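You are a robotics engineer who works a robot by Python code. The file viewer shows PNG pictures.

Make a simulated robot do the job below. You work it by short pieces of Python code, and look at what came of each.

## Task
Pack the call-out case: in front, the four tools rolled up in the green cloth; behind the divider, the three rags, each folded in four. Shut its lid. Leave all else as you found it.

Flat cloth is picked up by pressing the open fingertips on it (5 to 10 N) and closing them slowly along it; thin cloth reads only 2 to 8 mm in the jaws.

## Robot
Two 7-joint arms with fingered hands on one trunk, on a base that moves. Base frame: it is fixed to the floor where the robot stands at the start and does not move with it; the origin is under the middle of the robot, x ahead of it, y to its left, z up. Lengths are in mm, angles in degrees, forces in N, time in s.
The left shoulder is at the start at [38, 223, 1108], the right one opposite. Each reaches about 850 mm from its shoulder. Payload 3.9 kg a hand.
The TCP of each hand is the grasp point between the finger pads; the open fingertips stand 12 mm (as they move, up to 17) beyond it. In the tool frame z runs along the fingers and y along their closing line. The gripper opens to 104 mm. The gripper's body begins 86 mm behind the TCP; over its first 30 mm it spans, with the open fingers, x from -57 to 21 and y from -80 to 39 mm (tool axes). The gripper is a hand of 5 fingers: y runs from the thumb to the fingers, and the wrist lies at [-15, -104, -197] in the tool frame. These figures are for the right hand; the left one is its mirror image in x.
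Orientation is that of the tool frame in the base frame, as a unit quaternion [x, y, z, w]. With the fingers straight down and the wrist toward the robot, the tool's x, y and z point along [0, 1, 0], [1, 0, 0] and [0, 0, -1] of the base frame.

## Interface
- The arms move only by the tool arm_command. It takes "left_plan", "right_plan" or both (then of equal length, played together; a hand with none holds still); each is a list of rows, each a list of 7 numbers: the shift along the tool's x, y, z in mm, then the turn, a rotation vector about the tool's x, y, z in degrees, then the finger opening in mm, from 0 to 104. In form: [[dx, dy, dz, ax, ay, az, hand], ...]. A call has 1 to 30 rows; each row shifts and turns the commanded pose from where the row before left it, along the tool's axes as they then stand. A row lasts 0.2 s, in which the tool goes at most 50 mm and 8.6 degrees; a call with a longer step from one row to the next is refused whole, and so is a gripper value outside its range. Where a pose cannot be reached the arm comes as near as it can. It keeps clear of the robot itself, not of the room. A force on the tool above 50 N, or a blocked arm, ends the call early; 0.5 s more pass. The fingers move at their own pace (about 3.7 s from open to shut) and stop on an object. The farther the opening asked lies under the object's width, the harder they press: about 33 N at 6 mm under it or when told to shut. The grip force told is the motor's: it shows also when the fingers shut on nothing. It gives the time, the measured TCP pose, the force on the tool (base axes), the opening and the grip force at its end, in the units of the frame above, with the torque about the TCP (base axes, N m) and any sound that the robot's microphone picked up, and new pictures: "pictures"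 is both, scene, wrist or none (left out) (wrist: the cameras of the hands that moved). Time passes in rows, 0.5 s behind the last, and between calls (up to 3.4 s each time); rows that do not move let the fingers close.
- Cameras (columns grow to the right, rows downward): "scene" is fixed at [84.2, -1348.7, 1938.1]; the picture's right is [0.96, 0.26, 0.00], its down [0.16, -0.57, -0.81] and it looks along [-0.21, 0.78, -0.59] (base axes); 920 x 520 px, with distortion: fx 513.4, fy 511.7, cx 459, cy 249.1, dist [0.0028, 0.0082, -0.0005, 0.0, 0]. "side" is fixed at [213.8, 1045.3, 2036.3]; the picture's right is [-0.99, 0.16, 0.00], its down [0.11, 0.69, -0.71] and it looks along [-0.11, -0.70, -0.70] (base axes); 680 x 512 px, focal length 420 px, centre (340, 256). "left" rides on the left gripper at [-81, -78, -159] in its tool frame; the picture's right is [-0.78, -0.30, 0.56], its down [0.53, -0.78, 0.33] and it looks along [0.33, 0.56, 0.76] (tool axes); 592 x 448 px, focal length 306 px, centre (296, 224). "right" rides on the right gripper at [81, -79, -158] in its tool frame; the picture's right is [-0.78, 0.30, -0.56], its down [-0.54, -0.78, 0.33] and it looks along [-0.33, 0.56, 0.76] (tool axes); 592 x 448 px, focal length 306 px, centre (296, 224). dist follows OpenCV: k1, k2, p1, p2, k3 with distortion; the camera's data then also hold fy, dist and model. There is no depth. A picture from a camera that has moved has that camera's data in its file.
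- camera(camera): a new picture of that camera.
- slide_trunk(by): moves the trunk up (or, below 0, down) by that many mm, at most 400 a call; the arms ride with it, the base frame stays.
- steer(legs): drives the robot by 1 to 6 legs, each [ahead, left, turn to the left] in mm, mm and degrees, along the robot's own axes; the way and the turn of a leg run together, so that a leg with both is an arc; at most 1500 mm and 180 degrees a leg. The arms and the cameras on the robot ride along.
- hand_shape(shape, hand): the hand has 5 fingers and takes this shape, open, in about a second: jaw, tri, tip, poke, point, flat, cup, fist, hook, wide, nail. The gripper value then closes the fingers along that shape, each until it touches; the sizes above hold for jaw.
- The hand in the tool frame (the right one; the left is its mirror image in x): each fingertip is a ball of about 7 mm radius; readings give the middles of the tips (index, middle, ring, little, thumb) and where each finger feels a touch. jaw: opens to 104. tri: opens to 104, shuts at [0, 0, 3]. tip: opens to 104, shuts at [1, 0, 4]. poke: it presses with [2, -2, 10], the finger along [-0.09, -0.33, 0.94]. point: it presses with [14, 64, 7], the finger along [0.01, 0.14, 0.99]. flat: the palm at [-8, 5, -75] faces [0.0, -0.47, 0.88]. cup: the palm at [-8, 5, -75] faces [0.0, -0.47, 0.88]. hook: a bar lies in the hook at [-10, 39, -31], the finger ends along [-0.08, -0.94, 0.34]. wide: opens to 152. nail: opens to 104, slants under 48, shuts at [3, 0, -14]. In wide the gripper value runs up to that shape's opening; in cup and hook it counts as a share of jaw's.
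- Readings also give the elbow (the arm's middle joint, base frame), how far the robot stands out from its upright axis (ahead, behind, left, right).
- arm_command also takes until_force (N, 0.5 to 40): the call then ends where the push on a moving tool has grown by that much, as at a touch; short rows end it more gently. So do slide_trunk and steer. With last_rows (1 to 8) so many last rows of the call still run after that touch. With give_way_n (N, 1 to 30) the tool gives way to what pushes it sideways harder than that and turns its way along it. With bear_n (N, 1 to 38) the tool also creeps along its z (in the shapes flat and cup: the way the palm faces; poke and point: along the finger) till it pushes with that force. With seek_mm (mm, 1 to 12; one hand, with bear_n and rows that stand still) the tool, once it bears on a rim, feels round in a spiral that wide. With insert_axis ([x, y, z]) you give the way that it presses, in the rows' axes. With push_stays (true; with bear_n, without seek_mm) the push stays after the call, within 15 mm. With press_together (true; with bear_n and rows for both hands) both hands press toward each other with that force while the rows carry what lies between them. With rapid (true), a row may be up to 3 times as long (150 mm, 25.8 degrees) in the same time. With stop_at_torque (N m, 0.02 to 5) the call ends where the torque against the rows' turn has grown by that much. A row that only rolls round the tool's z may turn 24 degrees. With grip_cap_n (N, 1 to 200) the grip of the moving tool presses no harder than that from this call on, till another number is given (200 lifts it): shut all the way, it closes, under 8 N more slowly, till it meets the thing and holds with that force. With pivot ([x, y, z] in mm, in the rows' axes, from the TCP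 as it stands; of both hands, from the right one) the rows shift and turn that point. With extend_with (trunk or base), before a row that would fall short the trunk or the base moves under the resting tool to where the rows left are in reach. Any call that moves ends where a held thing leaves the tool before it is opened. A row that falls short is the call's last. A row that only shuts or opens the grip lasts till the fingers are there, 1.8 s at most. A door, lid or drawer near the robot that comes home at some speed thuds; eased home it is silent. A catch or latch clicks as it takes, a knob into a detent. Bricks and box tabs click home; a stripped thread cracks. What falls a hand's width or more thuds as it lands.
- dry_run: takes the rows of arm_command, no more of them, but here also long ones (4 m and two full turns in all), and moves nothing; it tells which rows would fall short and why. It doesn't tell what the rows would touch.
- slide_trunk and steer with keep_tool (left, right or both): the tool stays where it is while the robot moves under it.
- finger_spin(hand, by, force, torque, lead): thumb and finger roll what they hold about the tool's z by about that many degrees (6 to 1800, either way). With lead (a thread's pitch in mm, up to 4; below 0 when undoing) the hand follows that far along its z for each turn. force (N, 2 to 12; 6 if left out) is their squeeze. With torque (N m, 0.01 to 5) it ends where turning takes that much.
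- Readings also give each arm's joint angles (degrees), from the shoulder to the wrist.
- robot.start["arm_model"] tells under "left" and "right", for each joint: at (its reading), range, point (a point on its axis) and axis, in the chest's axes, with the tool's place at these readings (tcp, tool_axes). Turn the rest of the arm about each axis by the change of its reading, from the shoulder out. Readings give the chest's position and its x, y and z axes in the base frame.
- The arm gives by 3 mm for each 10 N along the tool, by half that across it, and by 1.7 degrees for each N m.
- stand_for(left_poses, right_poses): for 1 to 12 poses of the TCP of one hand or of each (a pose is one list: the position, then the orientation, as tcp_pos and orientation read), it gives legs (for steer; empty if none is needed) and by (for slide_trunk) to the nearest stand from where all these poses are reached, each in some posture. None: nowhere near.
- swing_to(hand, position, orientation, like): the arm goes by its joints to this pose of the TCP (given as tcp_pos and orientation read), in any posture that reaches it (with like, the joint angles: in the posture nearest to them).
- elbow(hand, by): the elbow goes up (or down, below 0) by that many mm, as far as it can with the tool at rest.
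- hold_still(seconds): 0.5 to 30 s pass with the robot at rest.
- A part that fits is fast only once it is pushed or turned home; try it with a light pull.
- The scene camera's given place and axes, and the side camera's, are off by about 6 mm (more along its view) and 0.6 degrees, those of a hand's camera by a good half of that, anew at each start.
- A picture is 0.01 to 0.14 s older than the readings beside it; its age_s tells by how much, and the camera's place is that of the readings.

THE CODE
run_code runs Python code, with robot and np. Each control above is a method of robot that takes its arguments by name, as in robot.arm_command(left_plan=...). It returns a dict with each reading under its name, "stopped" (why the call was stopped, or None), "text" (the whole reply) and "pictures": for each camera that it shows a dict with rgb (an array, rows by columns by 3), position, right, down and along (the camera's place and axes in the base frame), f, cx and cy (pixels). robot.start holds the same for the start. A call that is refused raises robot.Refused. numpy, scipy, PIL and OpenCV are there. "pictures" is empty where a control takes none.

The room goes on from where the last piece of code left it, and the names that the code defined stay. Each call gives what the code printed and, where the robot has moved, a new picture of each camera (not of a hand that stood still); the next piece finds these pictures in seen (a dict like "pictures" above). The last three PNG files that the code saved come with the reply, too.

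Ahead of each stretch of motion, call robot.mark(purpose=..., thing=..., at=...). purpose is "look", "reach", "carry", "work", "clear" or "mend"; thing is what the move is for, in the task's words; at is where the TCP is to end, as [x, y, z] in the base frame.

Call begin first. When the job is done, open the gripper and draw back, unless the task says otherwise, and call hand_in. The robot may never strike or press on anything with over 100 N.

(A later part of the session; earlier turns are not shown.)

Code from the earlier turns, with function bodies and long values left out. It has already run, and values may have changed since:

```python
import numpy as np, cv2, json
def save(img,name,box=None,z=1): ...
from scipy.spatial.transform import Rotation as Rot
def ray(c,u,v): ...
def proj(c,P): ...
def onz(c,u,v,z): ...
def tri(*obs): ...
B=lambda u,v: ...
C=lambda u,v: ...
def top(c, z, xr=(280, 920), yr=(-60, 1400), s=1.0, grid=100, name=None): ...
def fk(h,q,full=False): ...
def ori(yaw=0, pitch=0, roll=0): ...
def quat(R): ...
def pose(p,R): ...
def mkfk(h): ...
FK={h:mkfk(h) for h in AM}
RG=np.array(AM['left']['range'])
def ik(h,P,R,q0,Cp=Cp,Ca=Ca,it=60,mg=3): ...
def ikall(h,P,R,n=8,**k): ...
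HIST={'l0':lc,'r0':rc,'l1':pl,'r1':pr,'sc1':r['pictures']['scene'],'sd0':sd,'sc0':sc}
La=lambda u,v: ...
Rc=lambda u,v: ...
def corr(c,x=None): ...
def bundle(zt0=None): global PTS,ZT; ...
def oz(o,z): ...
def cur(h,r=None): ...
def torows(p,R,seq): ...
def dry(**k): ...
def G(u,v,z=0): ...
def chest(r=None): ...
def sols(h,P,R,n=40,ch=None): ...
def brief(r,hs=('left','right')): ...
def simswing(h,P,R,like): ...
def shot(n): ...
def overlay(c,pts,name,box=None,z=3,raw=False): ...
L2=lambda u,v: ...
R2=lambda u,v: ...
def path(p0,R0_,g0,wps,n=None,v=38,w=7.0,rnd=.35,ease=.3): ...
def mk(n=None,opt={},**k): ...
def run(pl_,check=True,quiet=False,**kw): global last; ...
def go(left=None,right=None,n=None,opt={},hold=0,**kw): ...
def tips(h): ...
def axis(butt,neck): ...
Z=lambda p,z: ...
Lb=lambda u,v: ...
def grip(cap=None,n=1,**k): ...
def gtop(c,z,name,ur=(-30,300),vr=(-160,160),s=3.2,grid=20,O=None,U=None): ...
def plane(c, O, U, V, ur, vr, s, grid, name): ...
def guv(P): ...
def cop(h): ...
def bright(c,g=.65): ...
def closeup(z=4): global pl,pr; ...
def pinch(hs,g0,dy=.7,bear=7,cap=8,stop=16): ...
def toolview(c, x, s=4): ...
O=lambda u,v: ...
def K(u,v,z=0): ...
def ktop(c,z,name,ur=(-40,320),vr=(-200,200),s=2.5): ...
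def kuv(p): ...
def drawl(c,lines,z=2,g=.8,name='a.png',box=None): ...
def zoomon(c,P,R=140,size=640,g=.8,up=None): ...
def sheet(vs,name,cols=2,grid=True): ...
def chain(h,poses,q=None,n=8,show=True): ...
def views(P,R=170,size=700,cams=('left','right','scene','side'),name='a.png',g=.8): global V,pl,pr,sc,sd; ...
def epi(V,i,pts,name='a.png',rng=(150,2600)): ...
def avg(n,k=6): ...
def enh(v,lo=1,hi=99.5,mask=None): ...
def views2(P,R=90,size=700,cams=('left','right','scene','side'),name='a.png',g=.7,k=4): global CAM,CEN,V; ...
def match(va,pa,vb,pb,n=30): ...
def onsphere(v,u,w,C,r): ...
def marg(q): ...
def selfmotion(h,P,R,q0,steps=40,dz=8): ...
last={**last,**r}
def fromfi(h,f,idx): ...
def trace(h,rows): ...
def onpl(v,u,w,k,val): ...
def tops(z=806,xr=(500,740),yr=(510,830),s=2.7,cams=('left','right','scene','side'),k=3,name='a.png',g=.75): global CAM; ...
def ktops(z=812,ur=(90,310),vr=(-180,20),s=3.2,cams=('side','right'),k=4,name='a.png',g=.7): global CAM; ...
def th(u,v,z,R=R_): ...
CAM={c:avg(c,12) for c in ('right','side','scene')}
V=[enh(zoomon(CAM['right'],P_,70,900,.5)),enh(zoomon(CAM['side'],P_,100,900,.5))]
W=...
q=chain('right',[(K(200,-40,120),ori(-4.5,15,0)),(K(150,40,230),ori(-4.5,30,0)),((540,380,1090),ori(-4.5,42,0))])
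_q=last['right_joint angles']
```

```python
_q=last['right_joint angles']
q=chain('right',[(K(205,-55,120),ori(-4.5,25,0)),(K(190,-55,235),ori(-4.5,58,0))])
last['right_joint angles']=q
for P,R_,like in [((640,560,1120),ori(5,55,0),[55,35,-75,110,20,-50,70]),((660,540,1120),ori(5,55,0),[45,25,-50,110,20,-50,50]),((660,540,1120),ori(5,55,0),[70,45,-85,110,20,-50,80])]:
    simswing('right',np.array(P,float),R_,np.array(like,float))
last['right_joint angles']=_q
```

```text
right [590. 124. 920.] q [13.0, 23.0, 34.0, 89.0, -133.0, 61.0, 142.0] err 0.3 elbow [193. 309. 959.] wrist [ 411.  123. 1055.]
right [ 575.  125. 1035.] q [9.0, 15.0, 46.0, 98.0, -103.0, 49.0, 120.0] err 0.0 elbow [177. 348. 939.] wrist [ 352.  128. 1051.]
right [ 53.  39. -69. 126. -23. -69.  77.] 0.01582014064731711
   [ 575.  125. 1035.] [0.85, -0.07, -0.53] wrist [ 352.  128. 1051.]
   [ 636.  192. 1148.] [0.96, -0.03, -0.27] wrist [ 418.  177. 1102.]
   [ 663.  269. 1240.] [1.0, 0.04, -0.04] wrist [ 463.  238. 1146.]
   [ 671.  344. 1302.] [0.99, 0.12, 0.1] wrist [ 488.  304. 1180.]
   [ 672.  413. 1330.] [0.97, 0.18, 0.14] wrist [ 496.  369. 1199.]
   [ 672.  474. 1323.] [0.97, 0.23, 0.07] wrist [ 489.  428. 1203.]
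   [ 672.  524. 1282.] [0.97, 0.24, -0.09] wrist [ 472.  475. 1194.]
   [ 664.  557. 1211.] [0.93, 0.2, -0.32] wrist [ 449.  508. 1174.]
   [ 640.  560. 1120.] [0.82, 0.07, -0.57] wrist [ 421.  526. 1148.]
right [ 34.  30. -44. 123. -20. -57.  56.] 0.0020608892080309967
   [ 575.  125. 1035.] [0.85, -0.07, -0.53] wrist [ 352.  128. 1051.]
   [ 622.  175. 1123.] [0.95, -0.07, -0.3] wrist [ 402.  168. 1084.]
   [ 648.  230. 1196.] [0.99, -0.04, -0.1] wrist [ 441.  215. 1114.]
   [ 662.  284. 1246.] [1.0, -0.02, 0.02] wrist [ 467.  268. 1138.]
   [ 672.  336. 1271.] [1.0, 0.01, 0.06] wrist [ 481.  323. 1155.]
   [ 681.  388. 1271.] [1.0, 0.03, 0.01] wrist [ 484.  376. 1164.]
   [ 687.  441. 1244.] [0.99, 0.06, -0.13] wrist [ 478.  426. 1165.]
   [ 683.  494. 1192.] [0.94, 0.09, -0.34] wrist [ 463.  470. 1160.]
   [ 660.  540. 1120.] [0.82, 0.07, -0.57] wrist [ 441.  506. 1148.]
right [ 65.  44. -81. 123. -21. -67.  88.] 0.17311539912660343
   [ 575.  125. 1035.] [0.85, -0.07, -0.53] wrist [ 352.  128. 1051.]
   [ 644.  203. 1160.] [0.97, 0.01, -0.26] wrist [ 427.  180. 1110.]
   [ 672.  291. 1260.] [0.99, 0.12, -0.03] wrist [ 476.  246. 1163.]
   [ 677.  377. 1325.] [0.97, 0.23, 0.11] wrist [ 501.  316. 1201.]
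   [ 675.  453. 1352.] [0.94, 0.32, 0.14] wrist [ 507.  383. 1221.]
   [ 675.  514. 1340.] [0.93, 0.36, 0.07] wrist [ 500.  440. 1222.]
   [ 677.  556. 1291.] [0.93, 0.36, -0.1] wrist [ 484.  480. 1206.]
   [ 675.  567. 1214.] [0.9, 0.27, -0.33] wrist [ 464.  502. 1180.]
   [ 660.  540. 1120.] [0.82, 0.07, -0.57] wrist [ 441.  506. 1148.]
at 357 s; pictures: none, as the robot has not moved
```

```python
robot.mark(purpose='mend',thing='teal rag, to be refolded on the bench',at=[650,540,1150])
r=go(right=[(K(205,-55,120),ori(-4.5,25,0),0),(K(190,-50,250),ori(-4.5,66,0),0)],opt=dict(v=34,w=7))
def swing(h,P,R,like):
    global last
    r=robot.swing_to(hand=h,position=list(map(float,P)),orientation=Rot.from_matrix(R).as_quat().tolist(),like=list(map(float,like)))
    last={**last,**r};brief(last,[h]);return r
q1=simswing('right',np.array([650,540,1150.]),ori(5,66,0),np.array([36,30,-46,123,-20,-50,56.]))
r=swing('right',(650,540,1150),ori(5,66,0),q1)
print(r['text'][:300])
```

```text
t 359.2 stopped None
right [ 575.1  129.9 1050.4] z [0.91, -0.08, -0.41] y [0.4, -0.04, 0.91] F [-0.2, 0.6, -0.5] w 0.0 gf 9.4 q [10.0, 12.0, 48.0, 97.0, -93.0, 48.0, 110.0]
   right joints allow a turn about the tool's z of [50.0, -250.0]
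right [ 29.  29. -41. 124. -34. -49.  61.] 0.11328594205943726
   [ 574.  129. 1051.] [0.91, -0.08, -0.41] wrist [ 351.  133. 1035.]
   [ 616.  172. 1126.] [0.97, -0.09, -0.23] wrist [ 400.  170. 1071.]
   [ 643.  224. 1188.] [0.99, -0.07, -0.08] wrist [ 437.  216. 1102.]
   [ 659.  279. 1233.] [1.0, -0.05, 0.02] wrist [ 462.  268. 1127.]
   [ 668.  334. 1258.] [1.0, -0.02, 0.05] wrist [ 476.  322. 1143.]
   [ 673.  389. 1261.] [1.0, 0.01, 0.02] wrist [ 478.  375. 1152.]
   [ 674.  443. 1244.] [1.0, 0.05, -0.07] wrist [ 470.  425. 1153.]
   [ 668.  495. 1206.] [0.97, 0.07, -0.22] wrist [ 454.  469. 1147.]
   [ 650.  540. 1150.] [0.91, 0.08, -0.41] wrist [ 430.  506. 1135.]
Traceback (most recent call last):
  File "code170", line 8, in <module>
    r=swing('right',(650,540,1150),ori(5,66,0),q1)
  File "code170", line 5, in swing
    r=robot.swing_to(hand=h,position=list(map(float,P)),orientation=Rot.from_matrix(R).as_quat().tolist(),like=list(map(float,like)))
Refused: it found no way there; nothing moved
at 359 s; pictures: scene, right, side
```

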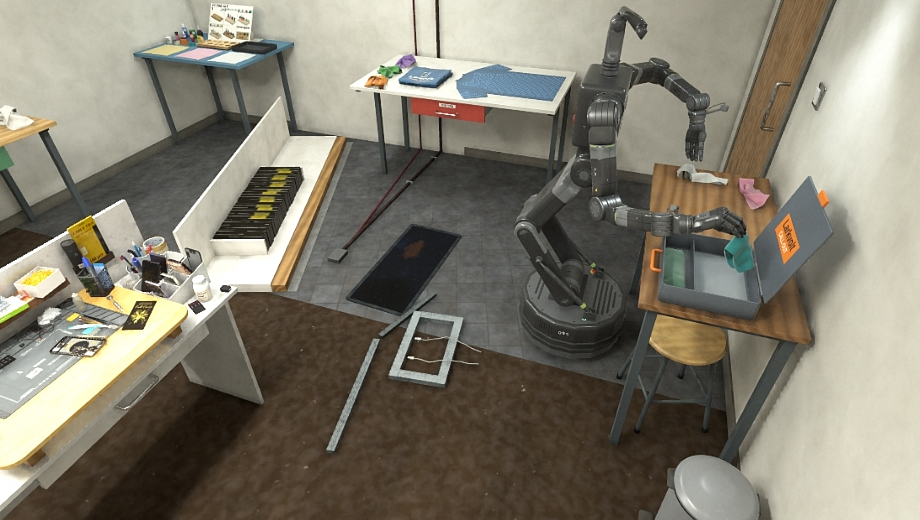

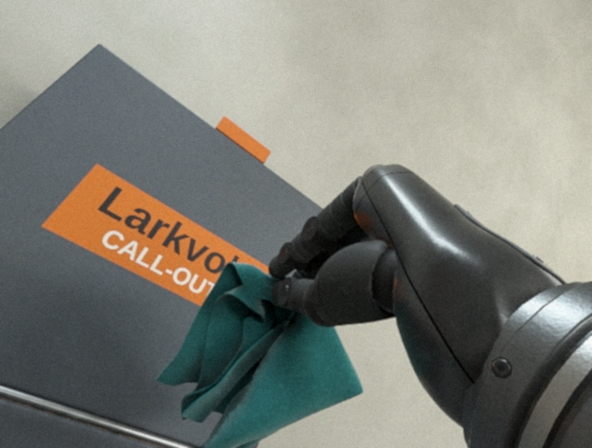

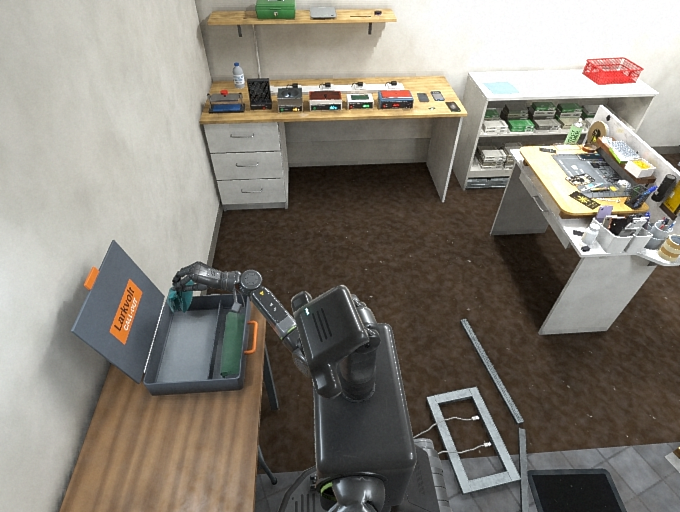

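```python
for pit in (62,70,78):
  for z in (1060,):
    print('pitch',pit,z)
    chain('right',[((610,230,z),ori(-4.5,pit,0)),((640,330,z),ori(-4.5,pit,0)),((660,430,z+20),ori(-4.5,pit,0)),((660,540,z+50),ori(-4.5,pit-12,0)),((650,560,z+70),ori(0,40,0))],n=12)
```

```text
pitch 62 1060
right [ 610.  230. 1060.] q [10.0, 2.0, 38.0, 111.0, -116.0, 43.0, 125.0] err 0.3 elbow [192. 422. 926.] wrist [ 386.  232. 1060.]
right [ 640.  330. 1060.] q [11.0, -12.0, 28.0, 116.0, -131.0, 39.0, 126.0] err 0.2 elbow [202. 504. 931.] wrist [ 416.  332. 1060.]
right [ 660.  430. 1080.] q [9.0, -20.0, 13.0, 119.0, -153.0, 31.0, 137.0] err 0.2 elbow [196. 555. 943.] wrist [ 436.  433. 1080.]
right [ 660.  540. 1110.] q [10.0, -20.0, 3.0, 121.0, -161.0, 41.0, 147.0] err 54.0 elbow [203. 558. 945.] wrist [ 442.  480. 1114.]
right [ 650.  560. 1130.] q [18.0, -20.0, 5.0, 124.0, -161.0, 63.0, 152.0] err 68.5 elbow [245. 554. 958.] wrist [ 446.  463. 1166.]
pitch 70 1060
right [ 610.  230. 1060.] q [10.0, -1.0, 40.0, 107.0, -99.0, 41.0, 107.0] err 0.2 elbow [194. 440. 925.] wrist [ 388.  232. 1029.]
right [ 640.  330. 1060.] q [10.0, -14.0, 30.0, 112.0, -110.0, 34.0, 105.0] err 0.2 elbow [197. 515. 932.] wrist [ 418.  332. 1029.]
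right [ 660.  430. 1080.] q [7.0, -20.0, 14.0, 115.0, -128.0, 23.0, 113.0] err 0.3 elbow [184. 556. 940.] wrist [ 439.  432. 1049.]
right [ 660.  540. 1110.] q [7.0, -20.0, -1.0, 119.0, -161.0, 29.0, 144.0] err 38.9 elbow [184. 561. 942.] wrist [ 439.  499. 1093.]
right [ 650.  560. 1130.] q [18.0, -20.0, 5.0, 124.0, -161.0, 63.0, 152.0] err 68.5 elbow [245. 554. 958.] wrist [ 446.  463. 1166.]
pitch 78 1060
right [ 610.  230. 1060.] q [13.0, -5.0, 44.0, 102.0, -85.0, 45.0, 89.0] err 0.2 elbow [209. 461. 929.] wrist [395. 232. 999.]
right [ 640.  330. 1060.] q [12.0, -18.0, 36.0, 107.0, -91.0, 39.0, 83.0] err 0.2 elbow [209. 537. 940.] wrist [425. 332. 999.]
right [ 660.  430. 1080.] q [6.0, -20.0, 16.0, 110.0, -91.0, 21.0, 78.0] err 0.2 elbow [180. 556. 939.] wrist [ 445.  432. 1019.]
right [ 660.  540. 1110.] q [4.0, -20.0, -4.0, 116.0, -161.0, 17.0, 142.0] err 22.9 elbow [172. 563. 940.] wrist [ 439.  518. 1075.]
right [ 650.  560. 1130.] q [18.0, -20.0, 5.0, 124.0, -161.0, 63.0, 152.0] err 68.5 elbow [245. 554. 958.] wrist [ 446.  463. 1166.]
at 359 s; pictures: none, as the robot has not moved
```

```python
P0_,R0c=cur('right')
S=selfmotion('right',P0_,R0c,last['right_joint angles'],steps=14,dz=8)
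ch=chest()
for q in S[1::2]:
    print(np.round(q),np.round(ch['Cp']+ch['Ca']@FK['right'](q)[2][3]))
for i in (7,11):
  for pit in (62,70):
    print('i',i,'pitch',pit);z=1060
    chain('right',[((610,230,z),ori(-4.5,pit,0)),((640,330,z),ori(-4.5,pit,0)),((660,430,z+20),ori(-4.5,pit-5,0)),((660,540,z+50),ori(-4.5,pit-18,0)),((650,560,z+70),ori(0,40,0))],q=S[i],n=12)
```

```text
[  4.  18.  42.  97. -86.  38. 109.] [148. 337. 940.]
[ -1.  24.  36.  97. -77.  30. 107.] [119. 308. 951.]
[ -5.  30.  31.  97. -66.  23. 102.] [ 98. 283. 966.]
[ -8.  34.  28.  97. -55.  18.  94.] [ 84. 264. 980.]
[-10.  37.  26.  97. -43.  15.  85.] [ 76. 250. 991.]
[-12.  40.  24.  97. -31.  13.  75.] [  70.  240. 1001.]
[-13.  42.  23.  97. -19.  12.  65.] [  66.  232. 1010.]
i 7 pitch 62
right [ 610.  230. 1060.] q [-9.0, 51.0, 3.0, 111.0, -51.0, -14.0, 101.0] err 0.0 elbow [  86.  199. 1041.] wrist [ 386.  233. 1060.]
right [ 640.  330. 1060.] q [6.0, 49.0, -19.0, 116.0, -44.0, -31.0, 88.0] err 0.3 elbow [ 142.  209. 1027.] wrist [ 416.  332. 1060.]
right [ 660.  430. 1080.] q [23.0, 40.0, -35.0, 120.0, -30.0, -49.0, 68.0] err 0.3 elbow [ 218.  242. 1013.] wrist [ 437.  432. 1100.]
right [ 660.  540. 1110.] q [39.0, 23.0, -45.0, 121.0, -16.0, -77.0, 51.0] err 0.0 elbow [ 316.  323. 1015.] wrist [ 447.  542. 1179.]
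right [ 650.  560. 1130.] q [44.0, 21.0, -44.0, 123.0, -6.0, -82.0, 46.0] err 0.0 elbow [ 336.  330. 1030.] wrist [ 443.  545. 1214.]
i 7 pitch 70
right [ 610.  230. 1060.] q [-5.0, 28.0, 16.0, 107.0, -60.0, 6.0, 92.0] err 0.2 elbow [101. 297. 957.] wrist [ 388.  232. 1029.]
right [ 640.  330. 1060.] q [-0.0, 28.0, -3.0, 112.0, -61.0, -13.0, 87.0] err 0.2 elbow [126. 298. 956.] wrist [ 418.  332. 1029.]
right [ 660.  430. 1080.] q [13.0, 30.0, -25.0, 117.0, -44.0, -37.0, 69.0] err 0.3 elbow [189. 289. 969.] wrist [ 437.  432. 1069.]
right [ 660.  540. 1110.] q [29.0, 18.0, -39.0, 121.0, -28.0, -66.0, 47.0] err 0.0 elbow [280. 351. 977.] wrist [ 440.  542. 1149.]
right [ 650.  560. 1130.] q [38.0, 15.0, -37.0, 123.0, -9.0, -81.0, 38.0] err 0.2 elbow [ 324.  363. 1003.] wrist [ 443.  545. 1214.]
i 11 pitch 62
right [ 610.  230. 1060.] q [-9.0, 45.0, 8.0, 111.0, -31.0, -9.0, 76.0] err 0.3 elbow [  87.  222. 1015.] wrist [ 386.  232. 1060.]
right [ 640.  330. 1060.] q [2.0, 39.0, -9.0, 116.0, -34.0, -24.0, 69.0] err 0.2 elbow [134. 249. 989.] wrist [ 416.  333. 1060.]
right [ 660.  430. 1080.] q [17.0, 33.0, -27.0, 120.0, -27.0, -45.0, 57.0] err 0.3 elbow [206. 276. 982.] wrist [ 437.  432. 1100.]
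right [ 660.  540. 1110.] q [34.0, 17.0, -38.0, 121.0, -18.0, -75.0, 43.0] err 0.0 elbow [303. 354. 991.] wrist [ 447.  542. 1179.]
right [ 650.  560. 1130.] q [39.0, 15.0, -37.0, 123.0, -9.0, -81.0, 38.0] err 0.0 elbow [ 325.  361. 1005.] wrist [ 443.  545. 1214.]
i 11 pitch 70
right [ 610.  230. 1060.] q [-6.0, 30.0, 14.0, 107.0, -36.0, 4.0, 69.0] err 0.2 elbow [ 97. 285. 964.] wrist [ 388.  232. 1029.]
right [ 640.  330. 1060.] q [-0.0, 22.0, 1.0, 112.0, -42.0, -7.0, 64.0] err 0.2 elbow [128. 327. 942.] wrist [ 418.  332. 1029.]
right [ 660.  430. 1080.] q [9.0, 22.0, -17.0, 117.0, -38.0, -30.0, 55.0] err 0.3 elbow [178. 332. 945.] wrist [ 437.  432. 1069.]
right [ 660.  540. 1110.] q [24.0, 11.0, -32.0, 121.0, -28.0, -61.0, 39.0] err 0.0 elbow [264. 388. 957.] wrist [ 440.  542. 1149.]
right [ 650.  560. 1130.] q [34.0, 9.0, -31.0, 123.0, -11.0, -79.0, 29.0] err 0.2 elbow [312. 399. 983.] wrist [ 443.  545. 1214.]
at 359 s; pictures: none, as the robot has not moved
```

```python
r=robot.elbow(hand='right',by=55);last={**last,**r};brief(last,['right']);print(last['right_elbow'])
z=1060;pit=62
W=[((610,230,z),ori(-4.5,pit,0),0),((640,330,z),ori(-4.5,pit-2,0),0),((660,430,z+20),ori(-4.5,pit-8,0),0),((650,560,z+60),ori(0,42,0),0)]
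chain('right',[w[:2] for w in W],n=12)
```

```text
t 363.6 stopped None
right [ 576.   130.6 1050.2] z [0.91, -0.08, -0.41] y [0.41, -0.04, 0.91] F [-0.3, 0.1, -0.4] w 0.0 gf 9.8 q [40.0, -3.0, 78.0, 97.0, -118.0, 82.0, 100.0]
   right joints allow a turn about the tool's z of [50.0, -250.0]
[332.0, 433.0, 993.0]
right [ 610.  230. 1060.] q [40.0, -19.0, 72.0, 111.0, -129.0, 77.0, 101.0] err 0.2 elbow [ 336.  527. 1007.] wrist [ 386.  232. 1060.]
right [ 640.  330. 1060.] q [17.0, -20.0, 37.0, 117.0, -133.0, 49.0, 119.0] err 0.3 elbow [236. 545. 951.] wrist [ 416.  332. 1068.]
right [ 660.  430. 1080.] q [13.0, -20.0, 15.0, 121.0, -161.0, 43.0, 144.0] err 7.8 elbow [215. 554. 946.] wrist [ 438.  423. 1105.]
right [ 650.  560. 1120.] q [16.0, -20.0, 4.0, 123.0, -161.0, 58.0, 151.0] err 63.6 elbow [231. 556. 952.] wrist [ 443.  469. 1151.]
at 364 s; pictures: scene, side
```

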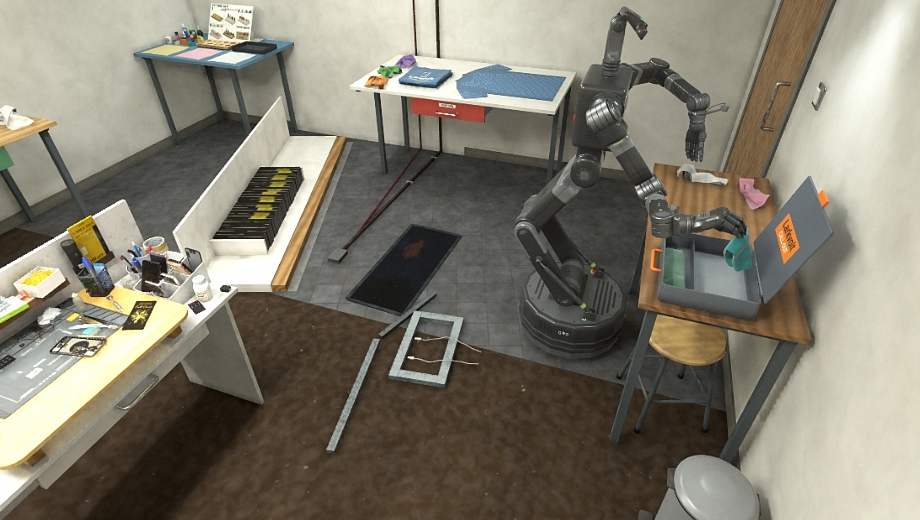

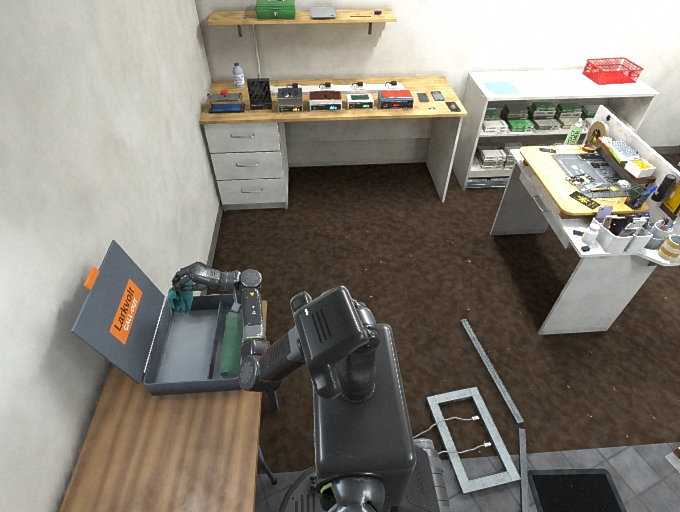

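```python
for P,R_,like in [((600,230,1090),ori(-4.5,62,0),[-9,45,8,111,-31,-9,76]),((620,330,1100),ori(-4.5,60,0),[2,39,-9,116,-34,-24,69]),((640,430,1110),ori(-4.5,56,0),[23,40,-35,120,-30,-49,68]),((650,540,1130),ori(0,50,0),[40,30,-50,121,-16,-70,55])]:
    simswing('right',np.array(P,float),R_,np.array(like,float))
```

```text
right [-11.  51.  10. 116. -27. -14.  78.] 0.04795748956705973
   [ 575.  130. 1050.] [0.91, -0.07, -0.41] wrist [ 352.  133. 1035.]
   [ 556.   89. 1118.] [0.93, -0.25, -0.26] wrist [ 338.  114. 1074.]
   [ 544.   79. 1183.] [0.94, -0.33, -0.11] wrist [ 334.  107. 1109.]
   [ 541.   93. 1233.] [0.95, -0.32, 0.01] wrist [ 340.  112. 1137.]
   [ 548.  119. 1261.] [0.96, -0.27, 0.06] wrist [ 352.  127. 1154.]
   [ 563.  150. 1263.] [0.98, -0.21, 0.05] wrist [ 366.  149. 1157.]
   [ 583.  179. 1235.] [0.99, -0.15, -0.05] wrist [ 378.  176. 1146.]
   [ 600.  206. 1177.] [0.97, -0.1, -0.23] wrist [ 383.  205. 1123.]
   [ 600.  230. 1090.] [0.88, -0.07, -0.47] wrist [ 376.  233. 1090.]
right [  3.  49. -10. 125. -24. -34.  68.] 0.16040887312656957
   [ 575.  130. 1050.] [0.91, -0.07, -0.41] wrist [ 352.  133. 1035.]
   [ 567.   94. 1149.] [0.94, -0.27, -0.2] wrist [ 352.  120. 1092.]
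   [ 560.   99. 1238.] [0.94, -0.34, 0.01] wrist [ 361.  125. 1141.]
   [ 559.  131. 1303.] [0.93, -0.32, 0.17] wrist [ 376.  145. 1176.]
   [ 567.  175. 1336.] [0.93, -0.26, 0.24] wrist [ 394.  177. 1195.]
   [ 585.  219. 1334.] [0.96, -0.2, 0.21] wrist [ 409.  217. 1195.]
   [ 609.  260. 1294.] [0.99, -0.14, 0.07] wrist [ 418.  258. 1178.]
   [ 628.  297. 1214.] [0.98, -0.1, -0.18] wrist [ 414.  298. 1147.]
   [ 620.  330. 1100.] [0.86, -0.07, -0.5] wrist [ 396.  333. 1108.]
right [ 25.  43. -35. 127. -23. -56.  64.] 0.04255267380139851
   [ 575.  130. 1050.] [0.91, -0.07, -0.41] wrist [ 352.  133. 1035.]
   [ 584.  105. 1182.] [0.95, -0.27, -0.14] wrist [ 373.  129. 1112.]
   [ 584.  129. 1297.] [0.94, -0.32, 0.13] wrist [ 397.  149. 1176.]
   [ 582.  180. 1376.] [0.9, -0.28, 0.32] wrist [ 421.  188. 1221.]
   [ 588.  239. 1412.] [0.9, -0.21, 0.39] wrist [ 442.  240. 1243.]
   [ 608.  296. 1405.] [0.93, -0.15, 0.33] wrist [ 455.  296. 1242.]
   [ 638.  349. 1351.] [0.99, -0.09, 0.14] wrist [ 457.  351. 1220.]
   [ 658.  397. 1249.] [0.98, -0.05, -0.18] wrist [ 445.  398. 1181.]
   [ 640.  430. 1110.] [0.83, -0.06, -0.56] wrist [ 418.  432. 1134.]
right [ 41.  30. -48. 125. -16. -71.  56.] 0.010906118016470037
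   [ 575.  130. 1050.] [0.91, -0.07, -0.41] wrist [ 352.  133. 1035.]
   [ 599.  118. 1201.] [0.96, -0.26, -0.09] wrist [ 392.  140. 1119.]
   [ 600.  153. 1331.] [0.93, -0.3, 0.22] wrist [ 427.  172. 1191.]
   [ 595.  212. 1418.] [0.87, -0.26, 0.41] wrist [ 455.  225. 1244.]
   [ 600.  277. 1458.] [0.86, -0.2, 0.46] wrist [ 474.  291. 1274.]
   [ 625.  345. 1451.] [0.92, -0.13, 0.37] wrist [ 482.  362. 1279.]
   [ 660.  420. 1392.] [0.99, -0.03, 0.13] wrist [ 478.  428. 1261.]
   [ 678.  492. 1280.] [0.97, 0.04, -0.24] wrist [ 461.  485. 1225.]
   [ 650.  540. 1130.] [0.77, 0.0, -0.64] wrist [ 432.  525. 1177.]
at 364 s; pictures: none, as the robot has not moved
```

```python
for pit in (80,88,96):
  for z in (1060,):
    print('pitch',pit,z)
    chain('right',[((640,250,z),ori(-4.5,pit-10,0)),((690,360,z+10),ori(-4.5,pit,0)),((700,450,z+20),ori(-4.5,pit,0)),((700,500,z+30),ori(-4.5,pit-12,0)),((670,560,z+60),ori(0,45,0))],n=14)
d=dry(right=[((640,250,1060),ori(-4.5,78,0),0),((690,360,1070),ori(-4.5,88,0),0),((700,450,1080),ori(-4.5,88,0),0),((700,500,1090),ori(-4.5,76,0),0),((670,560,1120),ori(0,45,0),0)])
print(d.keys(),d['text'])
```

```text
pitch 80 1060
right [ 640.  250. 1060.] q [34.0, -20.0, 64.0, 104.0, -116.0, 65.0, 94.0] err 0.2 elbow [312. 533. 989.] wrist [ 419.  252. 1029.]
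right [ 690.  360. 1070.] q [18.0, -20.0, 33.0, 99.0, -88.0, 36.0, 73.0] err 0.0 elbow [242. 546. 953.] wrist [ 477.  362. 1001.]
right [ 700.  450. 1080.] q [12.0, -20.0, 14.0, 101.0, -77.0, 19.0, 60.0] err 0.3 elbow [210. 554. 945.] wrist [ 487.  452. 1012.]
right [ 700.  500. 1090.] q [11.0, -20.0, 2.0, 108.0, -161.0, 15.0, 142.0] err 3.0 elbow [206. 558. 945.] wrist [ 478.  499. 1065.]
right [ 670.  560. 1120.] q [17.0, -20.0, 3.0, 119.0, -161.0, 52.0, 149.0] err 58.4 elbow [236. 556. 954.] wrist [ 460.  476. 1142.]
pitch 88 1060
right [ 640.  250. 1060.] q [35.0, -20.0, 67.0, 99.0, -104.0, 66.0, 84.0] err 0.2 elbow [312. 533. 989.] wrist [425. 252. 999.]
right [ 690.  360. 1070.] q [20.0, -20.0, 36.0, 92.0, -71.0, 43.0, 56.0] err 0.0 elbow [248. 545. 956.] wrist [489. 361. 973.]
right [ 700.  450. 1080.] q [13.0, -20.0, 16.0, 94.0, -52.0, 29.0, 36.0] err 0.3 elbow [216. 553. 946.] wrist [499. 451. 983.]
right [ 700.  500. 1090.] q [10.0, -11.0, -4.0, 104.0, -60.0, -2.0, 48.0] err 0.3 elbow [199. 514. 931.] wrist [ 483.  502. 1036.]
right [ 670.  560. 1120.] q [29.0, 5.0, -28.0, 120.0, -16.0, -68.0, 27.0] err 0.1 elbow [292. 418. 966.] wrist [ 457.  545. 1186.]
pitch 96 1060
right [ 640.  250. 1060.] q [38.0, -20.0, 73.0, 93.0, -95.0, 72.0, 74.0] err 0.2 elbow [324. 531. 998.] wrist [436. 251. 970.]
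right [ 690.  360. 1070.] q [23.0, -20.0, 40.0, 84.0, -61.0, 53.0, 46.0] err 0.3 elbow [263. 542. 962.] wrist [504. 359. 946.]
right [ 700.  450. 1080.] q [15.0, -20.0, 19.0, 86.0, -42.0, 41.0, 26.0] err 0.2 elbow [229. 551. 950.] wrist [514. 449. 956.]
right [ 700.  500. 1090.] q [10.0, -20.0, 5.0, 98.0, -45.0, 17.0, 27.0] err 0.1 elbow [202. 558. 943.] wrist [ 492.  501. 1007.]
right [ 670.  560. 1120.] q [26.0, -0.0, -24.0, 120.0, -17.0, -66.0, 20.0] err 0.0 elbow [281. 450. 957.] wrist [ 457.  545. 1186.]
dict_keys(['stopped', 'text', 'right hand would fall short', 'right fingertips at the last pose, as now bent (base frame)', 'pictures']) right hand would fall short: row 4 (row 4: the arm would meet the robot's body; short by 16.0 mm and 4.0 degrees; another posture of the arm reaches the last pose; with extend_with the robot looks for a place from which the rows are in reach)
right fingertips at the last pose, as now bent (base frame): [[673.0, 567.0, 1119.0], [676.0, 548.0, 1119.0], [668.0, 532.0, 1120.0], [660.0, 517.0, 1129.0], [666.0, 558.0, 1112.0]]
at 364 s; pictures: scene, side
```

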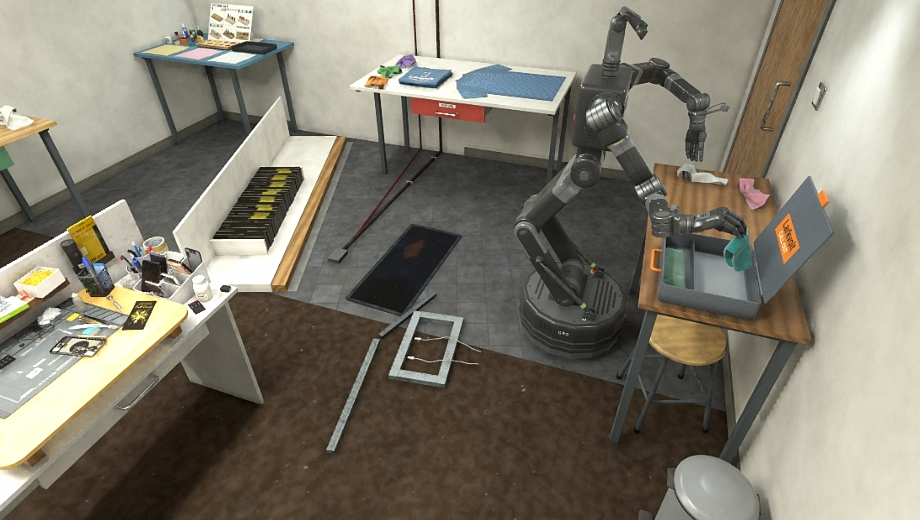

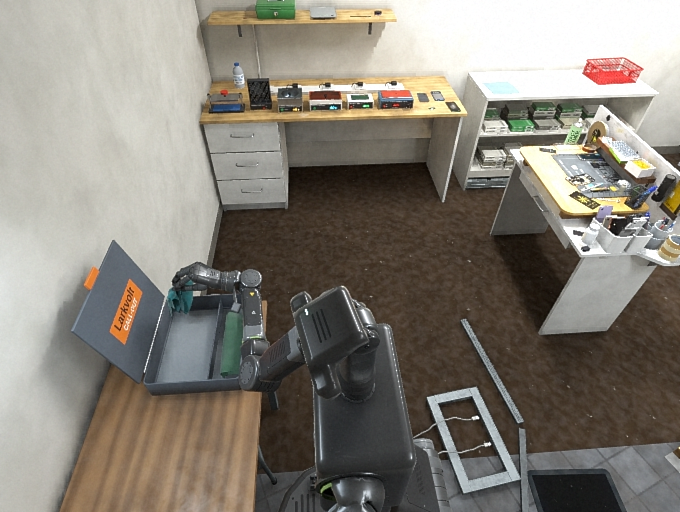

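```python
for P,R_,like in [((585,170,1075),ori(-4.5,66,0),[-8,34,28,97,-55,18,94]),((595,210,1090),ori(-4.5,70,0),[-8,34,20,105,-45,12,80]),((600,230,1110),ori(-4.5,74,0),[-8,34,15,110,-36,8,70])]:
    q1=simswing('right',np.array(P,float),R_,np.array(like,float))
    chain_q=chain('right',[],q=q1)
```

```text
right [-11.  40.  22. 106. -57.   6. 101.] 0.021095483174006
   [ 575.  130. 1050.] [0.91, -0.07, -0.41] wrist [ 352.  133. 1035.]
   [ 560.   96. 1085.] [0.92, -0.19, -0.35] wrist [ 339.  117. 1058.]
   [ 552.   80. 1120.] [0.92, -0.26, -0.28] wrist [ 334.  107. 1079.]
   [ 551.   80. 1148.] [0.93, -0.28, -0.22] wrist [ 335.  106. 1096.]
   [ 555.   91. 1165.] [0.95, -0.26, -0.19] wrist [ 341.  110. 1106.]
   [ 564.  108. 1167.] [0.96, -0.22, -0.19] wrist [ 349.  121. 1108.]
   [ 575.  129. 1153.] [0.96, -0.17, -0.23] wrist [ 358.  135. 1100.]
   [ 583.  150. 1123.] [0.95, -0.12, -0.3] wrist [ 363.  153. 1084.]
   [ 585.  170. 1075.] [0.91, -0.07, -0.41] wrist [ 362.  173. 1060.]
right [ -9.  37.  17. 110. -44.   1.  84.] 0.08976141821820136
   [ 575.  130. 1050.] [0.91, -0.07, -0.41] wrist [ 352.  133. 1035.]
   [ 562.  100. 1096.] [0.93, -0.21, -0.31] wrist [ 343.  120. 1061.]
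   [ 555.   90. 1140.] [0.94, -0.28, -0.21] wrist [ 340.  115. 1084.]
   [ 555.   97. 1175.] [0.95, -0.29, -0.12] wrist [ 344.  117. 1102.]
   [ 560.  114. 1196.] [0.96, -0.27, -0.06] wrist [ 353.  127. 1112.]
   [ 569.  137. 1199.] [0.97, -0.22, -0.06] wrist [ 363.  143. 1113.]
   [ 581.  162. 1183.] [0.98, -0.17, -0.1] wrist [ 372.  164. 1103.]
   [ 591.  186. 1147.] [0.97, -0.12, -0.2] wrist [ 376.  187. 1085.]
   [ 595.  210. 1090.] [0.94, -0.07, -0.34] wrist [ 373.  212. 1059.]
right [ -6.  33.  16. 112. -35.   1.  71.] 0.03942131821104784
   [ 575.  130. 1050.] [0.91, -0.07, -0.41] wrist [ 352.  133. 1035.]
   [ 564.  103. 1103.] [0.93, -0.21, -0.28] wrist [ 345.  122. 1062.]
   [ 557.   98. 1152.] [0.95, -0.28, -0.15] wrist [ 345.  120. 1085.]
   [ 556.  108. 1190.] [0.95, -0.29, -0.04] wrist [ 350.  125. 1103.]
   [ 559.  127. 1214.] [0.96, -0.27, 0.03] wrist [ 360.  137. 1113.]
   [ 567.  152. 1219.] [0.97, -0.23, 0.04] wrist [ 370.  155. 1114.]
   [ 580.  177. 1205.] [0.98, -0.18, -0.0] wrist [ 379.  178. 1106.]
   [ 592.  203. 1169.] [0.99, -0.13, -0.11] wrist [ 384.  204. 1089.]
   [ 600.  230. 1110.] [0.96, -0.08, -0.28] wrist [ 381.  232. 1064.]
at 364 s; pictures: none, as the robot has not moved
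```

```python
for P,R_,like in [((595,210,1090),ori(-4.5,70,0),[-9,37,17,110,-44,1,84]),((585,170,1075),ori(-4.5,66,0),[-11,40,22,106,-57,6,101])]:
    try:
        r=swing('right',P,R_,like);break
    except robot.Refused as e:print('refused',e)
print(last['right_elbow'])
W=[((630,330,1090),ori(-4.5,64,0),0),((650,430,1100),ori(-4.5,56,0),0),((650,560,1130),ori(0,45,0),0)]
chain('right',[w[:2] for w in W],n=12)
print(dry(right=W)['text'])
```

```text
t 367.5 stopped None
right [ 594.3  210.  1090.1] z [0.94, -0.08, -0.34] y [0.34, -0.03, 0.94] F [-0.3, 0.6, -0.2] w 0.0 gf 10.2 q [-9.0, 37.0, 17.0, 110.0, -50.0, 1.0, 90.0]
   right joints allow a turn about the tool's z of [50.0, -250.0]
[82.0, 255.0, 987.0]
right [ 630.  330. 1090.] q [4.0, 47.0, -13.0, 120.0, -39.0, -30.0, 80.0] err 0.0 elbow [ 135.  213. 1021.] wrist [ 407.  333. 1083.]
right [ 650.  430. 1100.] q [23.0, 40.0, -33.0, 124.0, -24.0, -53.0, 62.0] err 0.3 elbow [ 219.  242. 1013.] wrist [ 428.  432. 1124.]
right [ 650.  560. 1130.] q [40.0, 22.0, -44.0, 124.0, -12.0, -77.0, 47.0] err 0.0 elbow [ 322.  329. 1017.] wrist [ 437.  545. 1196.]
every row is in reach
right fingertips at the last pose, as now bent (base frame): [[654.0, 567.0, 1128.0], [658.0, 548.0, 1129.0], [650.0, 532.0, 1130.0], [642.0, 517.0, 1139.0], [648.0, 558.0, 1122.0]]
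at 368 s; pictures: scene, right, side
```

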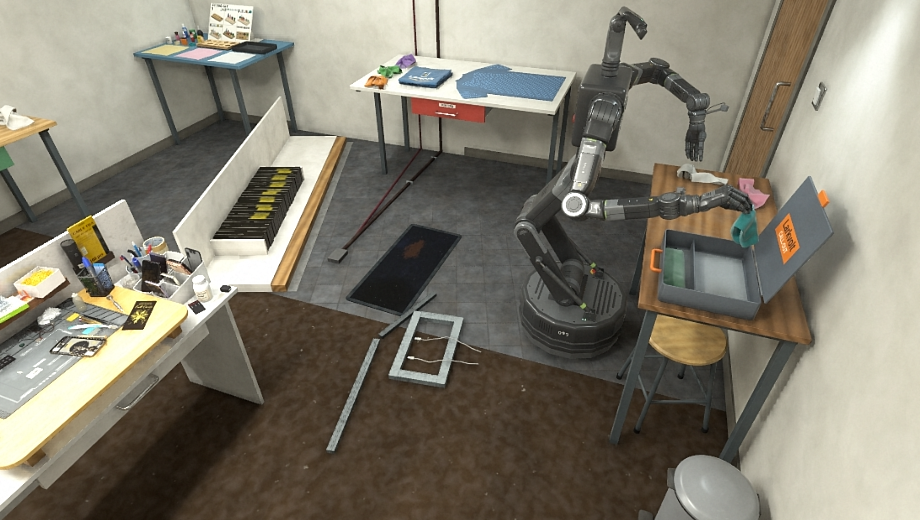

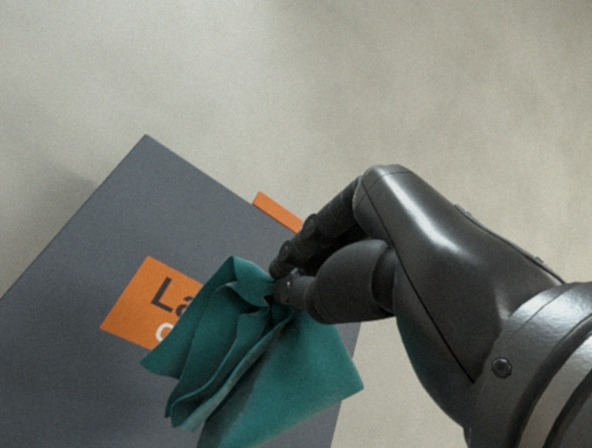

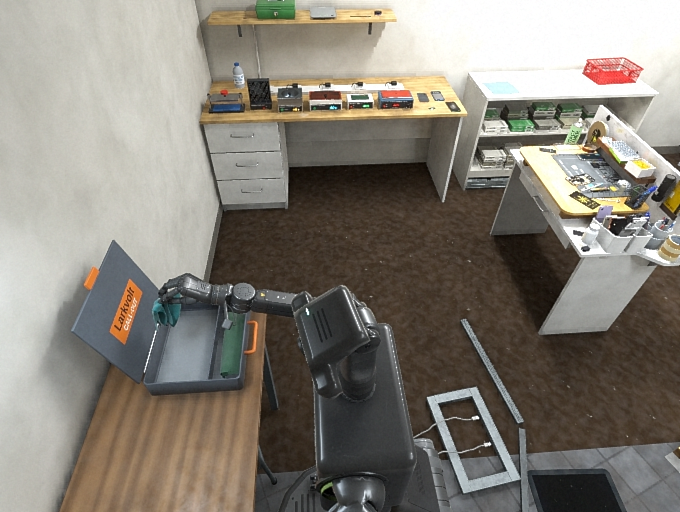

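```python
print(cur('left'),last['left_joint angles'],last['left_elbow'])
def orl(yaw,pitch,roll): return ori(yaw,pitch,roll)
for rl in (20,-20):
    print(rl,'right z',np.round(ori(85.5,0,rl)[:,2],2),'left z',np.round(ori(-94.5,0,rl)[:,2],2))
WR=[((630,330,1085),ori(5,58,0),0),((600,480,1060),ori(35,32,0),0),((530,620,1020),ori(85.5,5,0),0)]
qr=chain('right',[w[:2] for w in WR],n=12)
WL=[((590,860,1040),ori(20,-10,0),46),((620,800,1080),ori(-45,5,0),50),((640,690,1080),ori(-94.5,5,20),60),((610,590,1010),ori(-94.5,5,25),60)]
ql=chain('left',[w[:2] for w in WL],n=12)
```

```text
(array([553.4, 848.7, 960.2]), array([[-1. ,  0.2,  0.1],
       [ 0. ,  0.7, -0.7],
       [-0.2, -0.7, -0.7]])) [75.9, 65.4, -88.9, 119.5, 75.3, -67.5, 147.3] [332.0, 1175.0, 1207.0]
20 right z [-0.3  0.  -0.9] left z [ 0.3 -0.  -0.9]
-20 right z [ 0.3 -0.  -0.9] left z [-0.3  0.  -0.9]
right [ 630.  330. 1085.] q [7.0, 61.0, -18.0, 118.0, -30.0, -23.0, 88.0] err 0.0 elbow [ 135.  168. 1082.] wrist [ 410.  296. 1101.]
right [ 600.  480. 1060.] q [70.0, 67.0, -80.0, 120.0, 44.0, -21.0, 37.0] err 0.1 elbow [ 232.  148. 1197.] wrist [ 450.  357. 1172.]
right [ 530.  620. 1020.] q [89.0, 38.0, -95.0, 104.0, 110.0, -47.0, -34.0] err 0.2 elbow [ 374.  244. 1238.] wrist [ 535.  498. 1207.]
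left [ 590.  860. 1040.] q [94.0, 52.0, -93.0, 117.0, 65.0, -88.0, 90.0] err 0.0 elbow [ 393. 1126. 1259.] wrist [ 520.  851. 1252.]
left [ 620.  800. 1080.] q [93.0, 57.0, -90.0, 112.0, 81.0, -52.0, 18.0] err 0.0 elbow [ 373. 1145. 1255.] wrist [ 545.  896. 1267.]
left [ 640.  690. 1080.] q [89.0, 40.0, -85.0, 97.0, 99.0, -49.0, -42.0] err 0.0 elbow [ 436. 1071. 1241.] wrist [ 596.  814. 1261.]
left [ 610.  590. 1010.] q [84.0, 27.0, -93.0, 100.0, 72.0, -38.0, -18.0] err 0.0 elbow [ 466. 1005. 1213.] wrist [ 550.  715. 1185.]
at 368 s; pictures: none, as the robot has not moved
```

```python
WR=[((625,340,1085),ori(-2,46,0),0),((590,490,1060),ori(18,14,0),0),((520,610,1020),ori(85.5,0,-6),0)]
qr=chain('right',[w[:2] for w in WR],n=12)
WL=[((580,870,1030),ori(25,-18,0),46),((600,850,1060),ori(-40,-5,-8),54),((625,760,1050),ori(-94.5,2,-22),64)]
ql=chain('left',[w[:2] for w in WL]+[((600,580,1005),ori(-94.5,2,-25))],n=12)
print(dry(right=WR,left=WL)['text'])
robot.mark(purpose='mend',thing='teal rag, to be held flat by both hands',at=[520,610,1020])
r=go(right=WR,left=WL,opt=dict(v=38,w=7.5))
print(last['right_elbow'],last['left_elbow'])
```

```text
right [ 625.  340. 1085.] q [22.0, 65.0, -30.0, 125.0, -4.0, -44.0, 71.0] err 0.0 elbow [ 166.  156. 1113.] wrist [ 410.  332. 1147.]
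right [ 590.  490. 1060.] q [54.0, 50.0, -50.0, 124.0, 44.0, -71.0, 40.0] err 0.0 elbow [ 288.  198. 1122.] wrist [ 453.  430. 1226.]
right [ 520.  610. 1020.] q [64.0, 35.0, -62.0, 111.0, 83.0, -72.0, -24.0] err 0.0 elbow [ 358.  257. 1129.] wrist [ 506.  506. 1218.]
left [ 580.  870. 1030.] q [92.0, 53.0, -92.0, 113.0, 72.0, -89.0, 89.0] err 0.0 elbow [ 389. 1131. 1253.] wrist [ 539.  867. 1250.]
left [ 600.  850. 1060.] q [89.0, 61.0, -86.0, 108.0, 91.0, -61.0, 14.0] err 0.0 elbow [ 355. 1160. 1243.] wrist [ 560.  938. 1262.]
left [ 625.  760. 1050.] q [83.0, 30.0, -79.0, 60.0, 124.0, -89.0, -52.0] err 0.0 elbow [ 461. 1018. 1210.] wrist [ 721.  863. 1223.]
left [ 600.  580. 1005.] q [80.0, 6.0, -82.0, 48.0, 122.0, -80.0, -46.0] err 0.3 elbow [ 481.  885. 1188.] wrist [ 705.  682. 1174.]
every row is in reach
left fingertips at the last pose, as now bent (base frame): [[617.0, 732.0, 1049.0], [632.0, 730.0, 1042.0], [650.0, 728.0, 1040.0], [668.0, 725.0, 1045.0], [628.0, 791.0, 1045.0]]
right fingertips at the last pose, as now bent (base frame): [[514.0, 612.0, 1015.0], [533.0, 614.0, 1015.0], [548.0, 608.0, 1022.0], [561.0, 608.0, 1036.0], [522.0, 603.0, 1016.0]]
t 375.7 stopped None
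left [ 627.   761.2 1049.3] z [-0.38, -0.0, -0.93] y [-0.08, -1.0, 0.04] F [-0.2, -0.3, 0.1] w 61.6 gf 0.0 q [82.0, 30.0, -77.0, 61.0, 123.0, -90.0, -51.0]
right [ 520.6  610.  1018.9] z [0.11, -0.01, -0.99] y [0.08, 1.0, -0.0] F [0.0, 0.4, -0.3] w 0.0 gf 10.1 q [63.0, 36.0, -61.0, 112.0, 82.0, -72.0, -24.0]
   right joints allow a turn about the tool's z of [160.0, -170.0]
   left joints allow a turn about the tool's z of [30.0, -200.0]
[357.0, 258.0, 1128.0] [462.0, 1020.0, 1207.0]
at 376 s; pictures: scene, right, left, side
```

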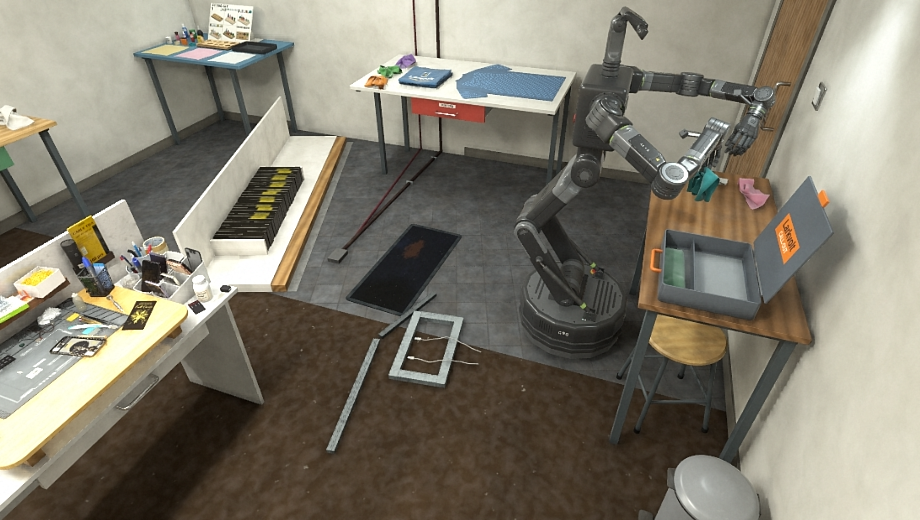

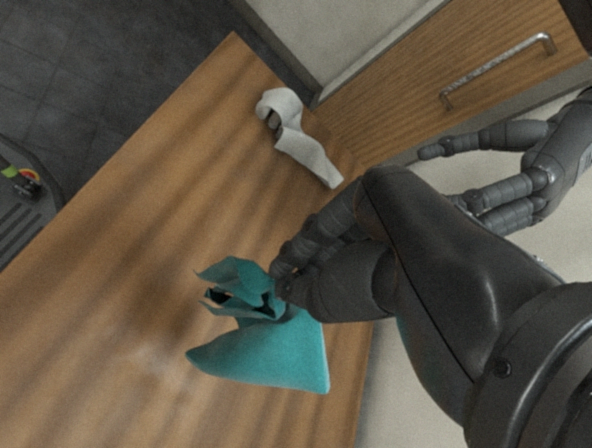

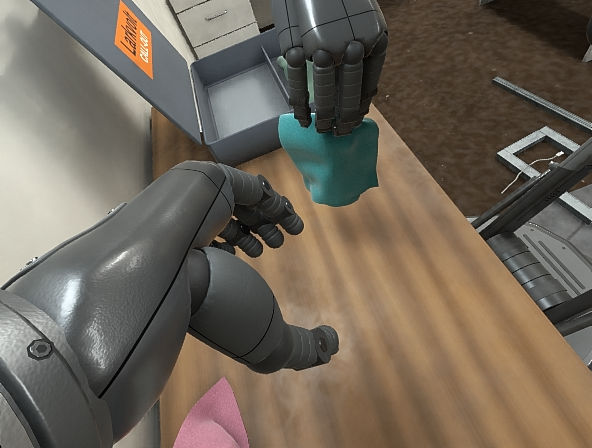

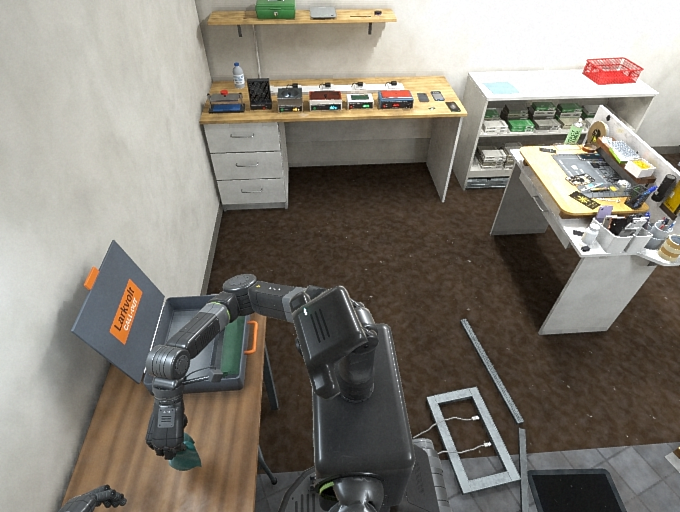

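```python
views2((545,585,975),R=100,size=700,k=6)
HIST['O1']=dict(CAM)
```

```text
at 376 s; pictures: a.png
```

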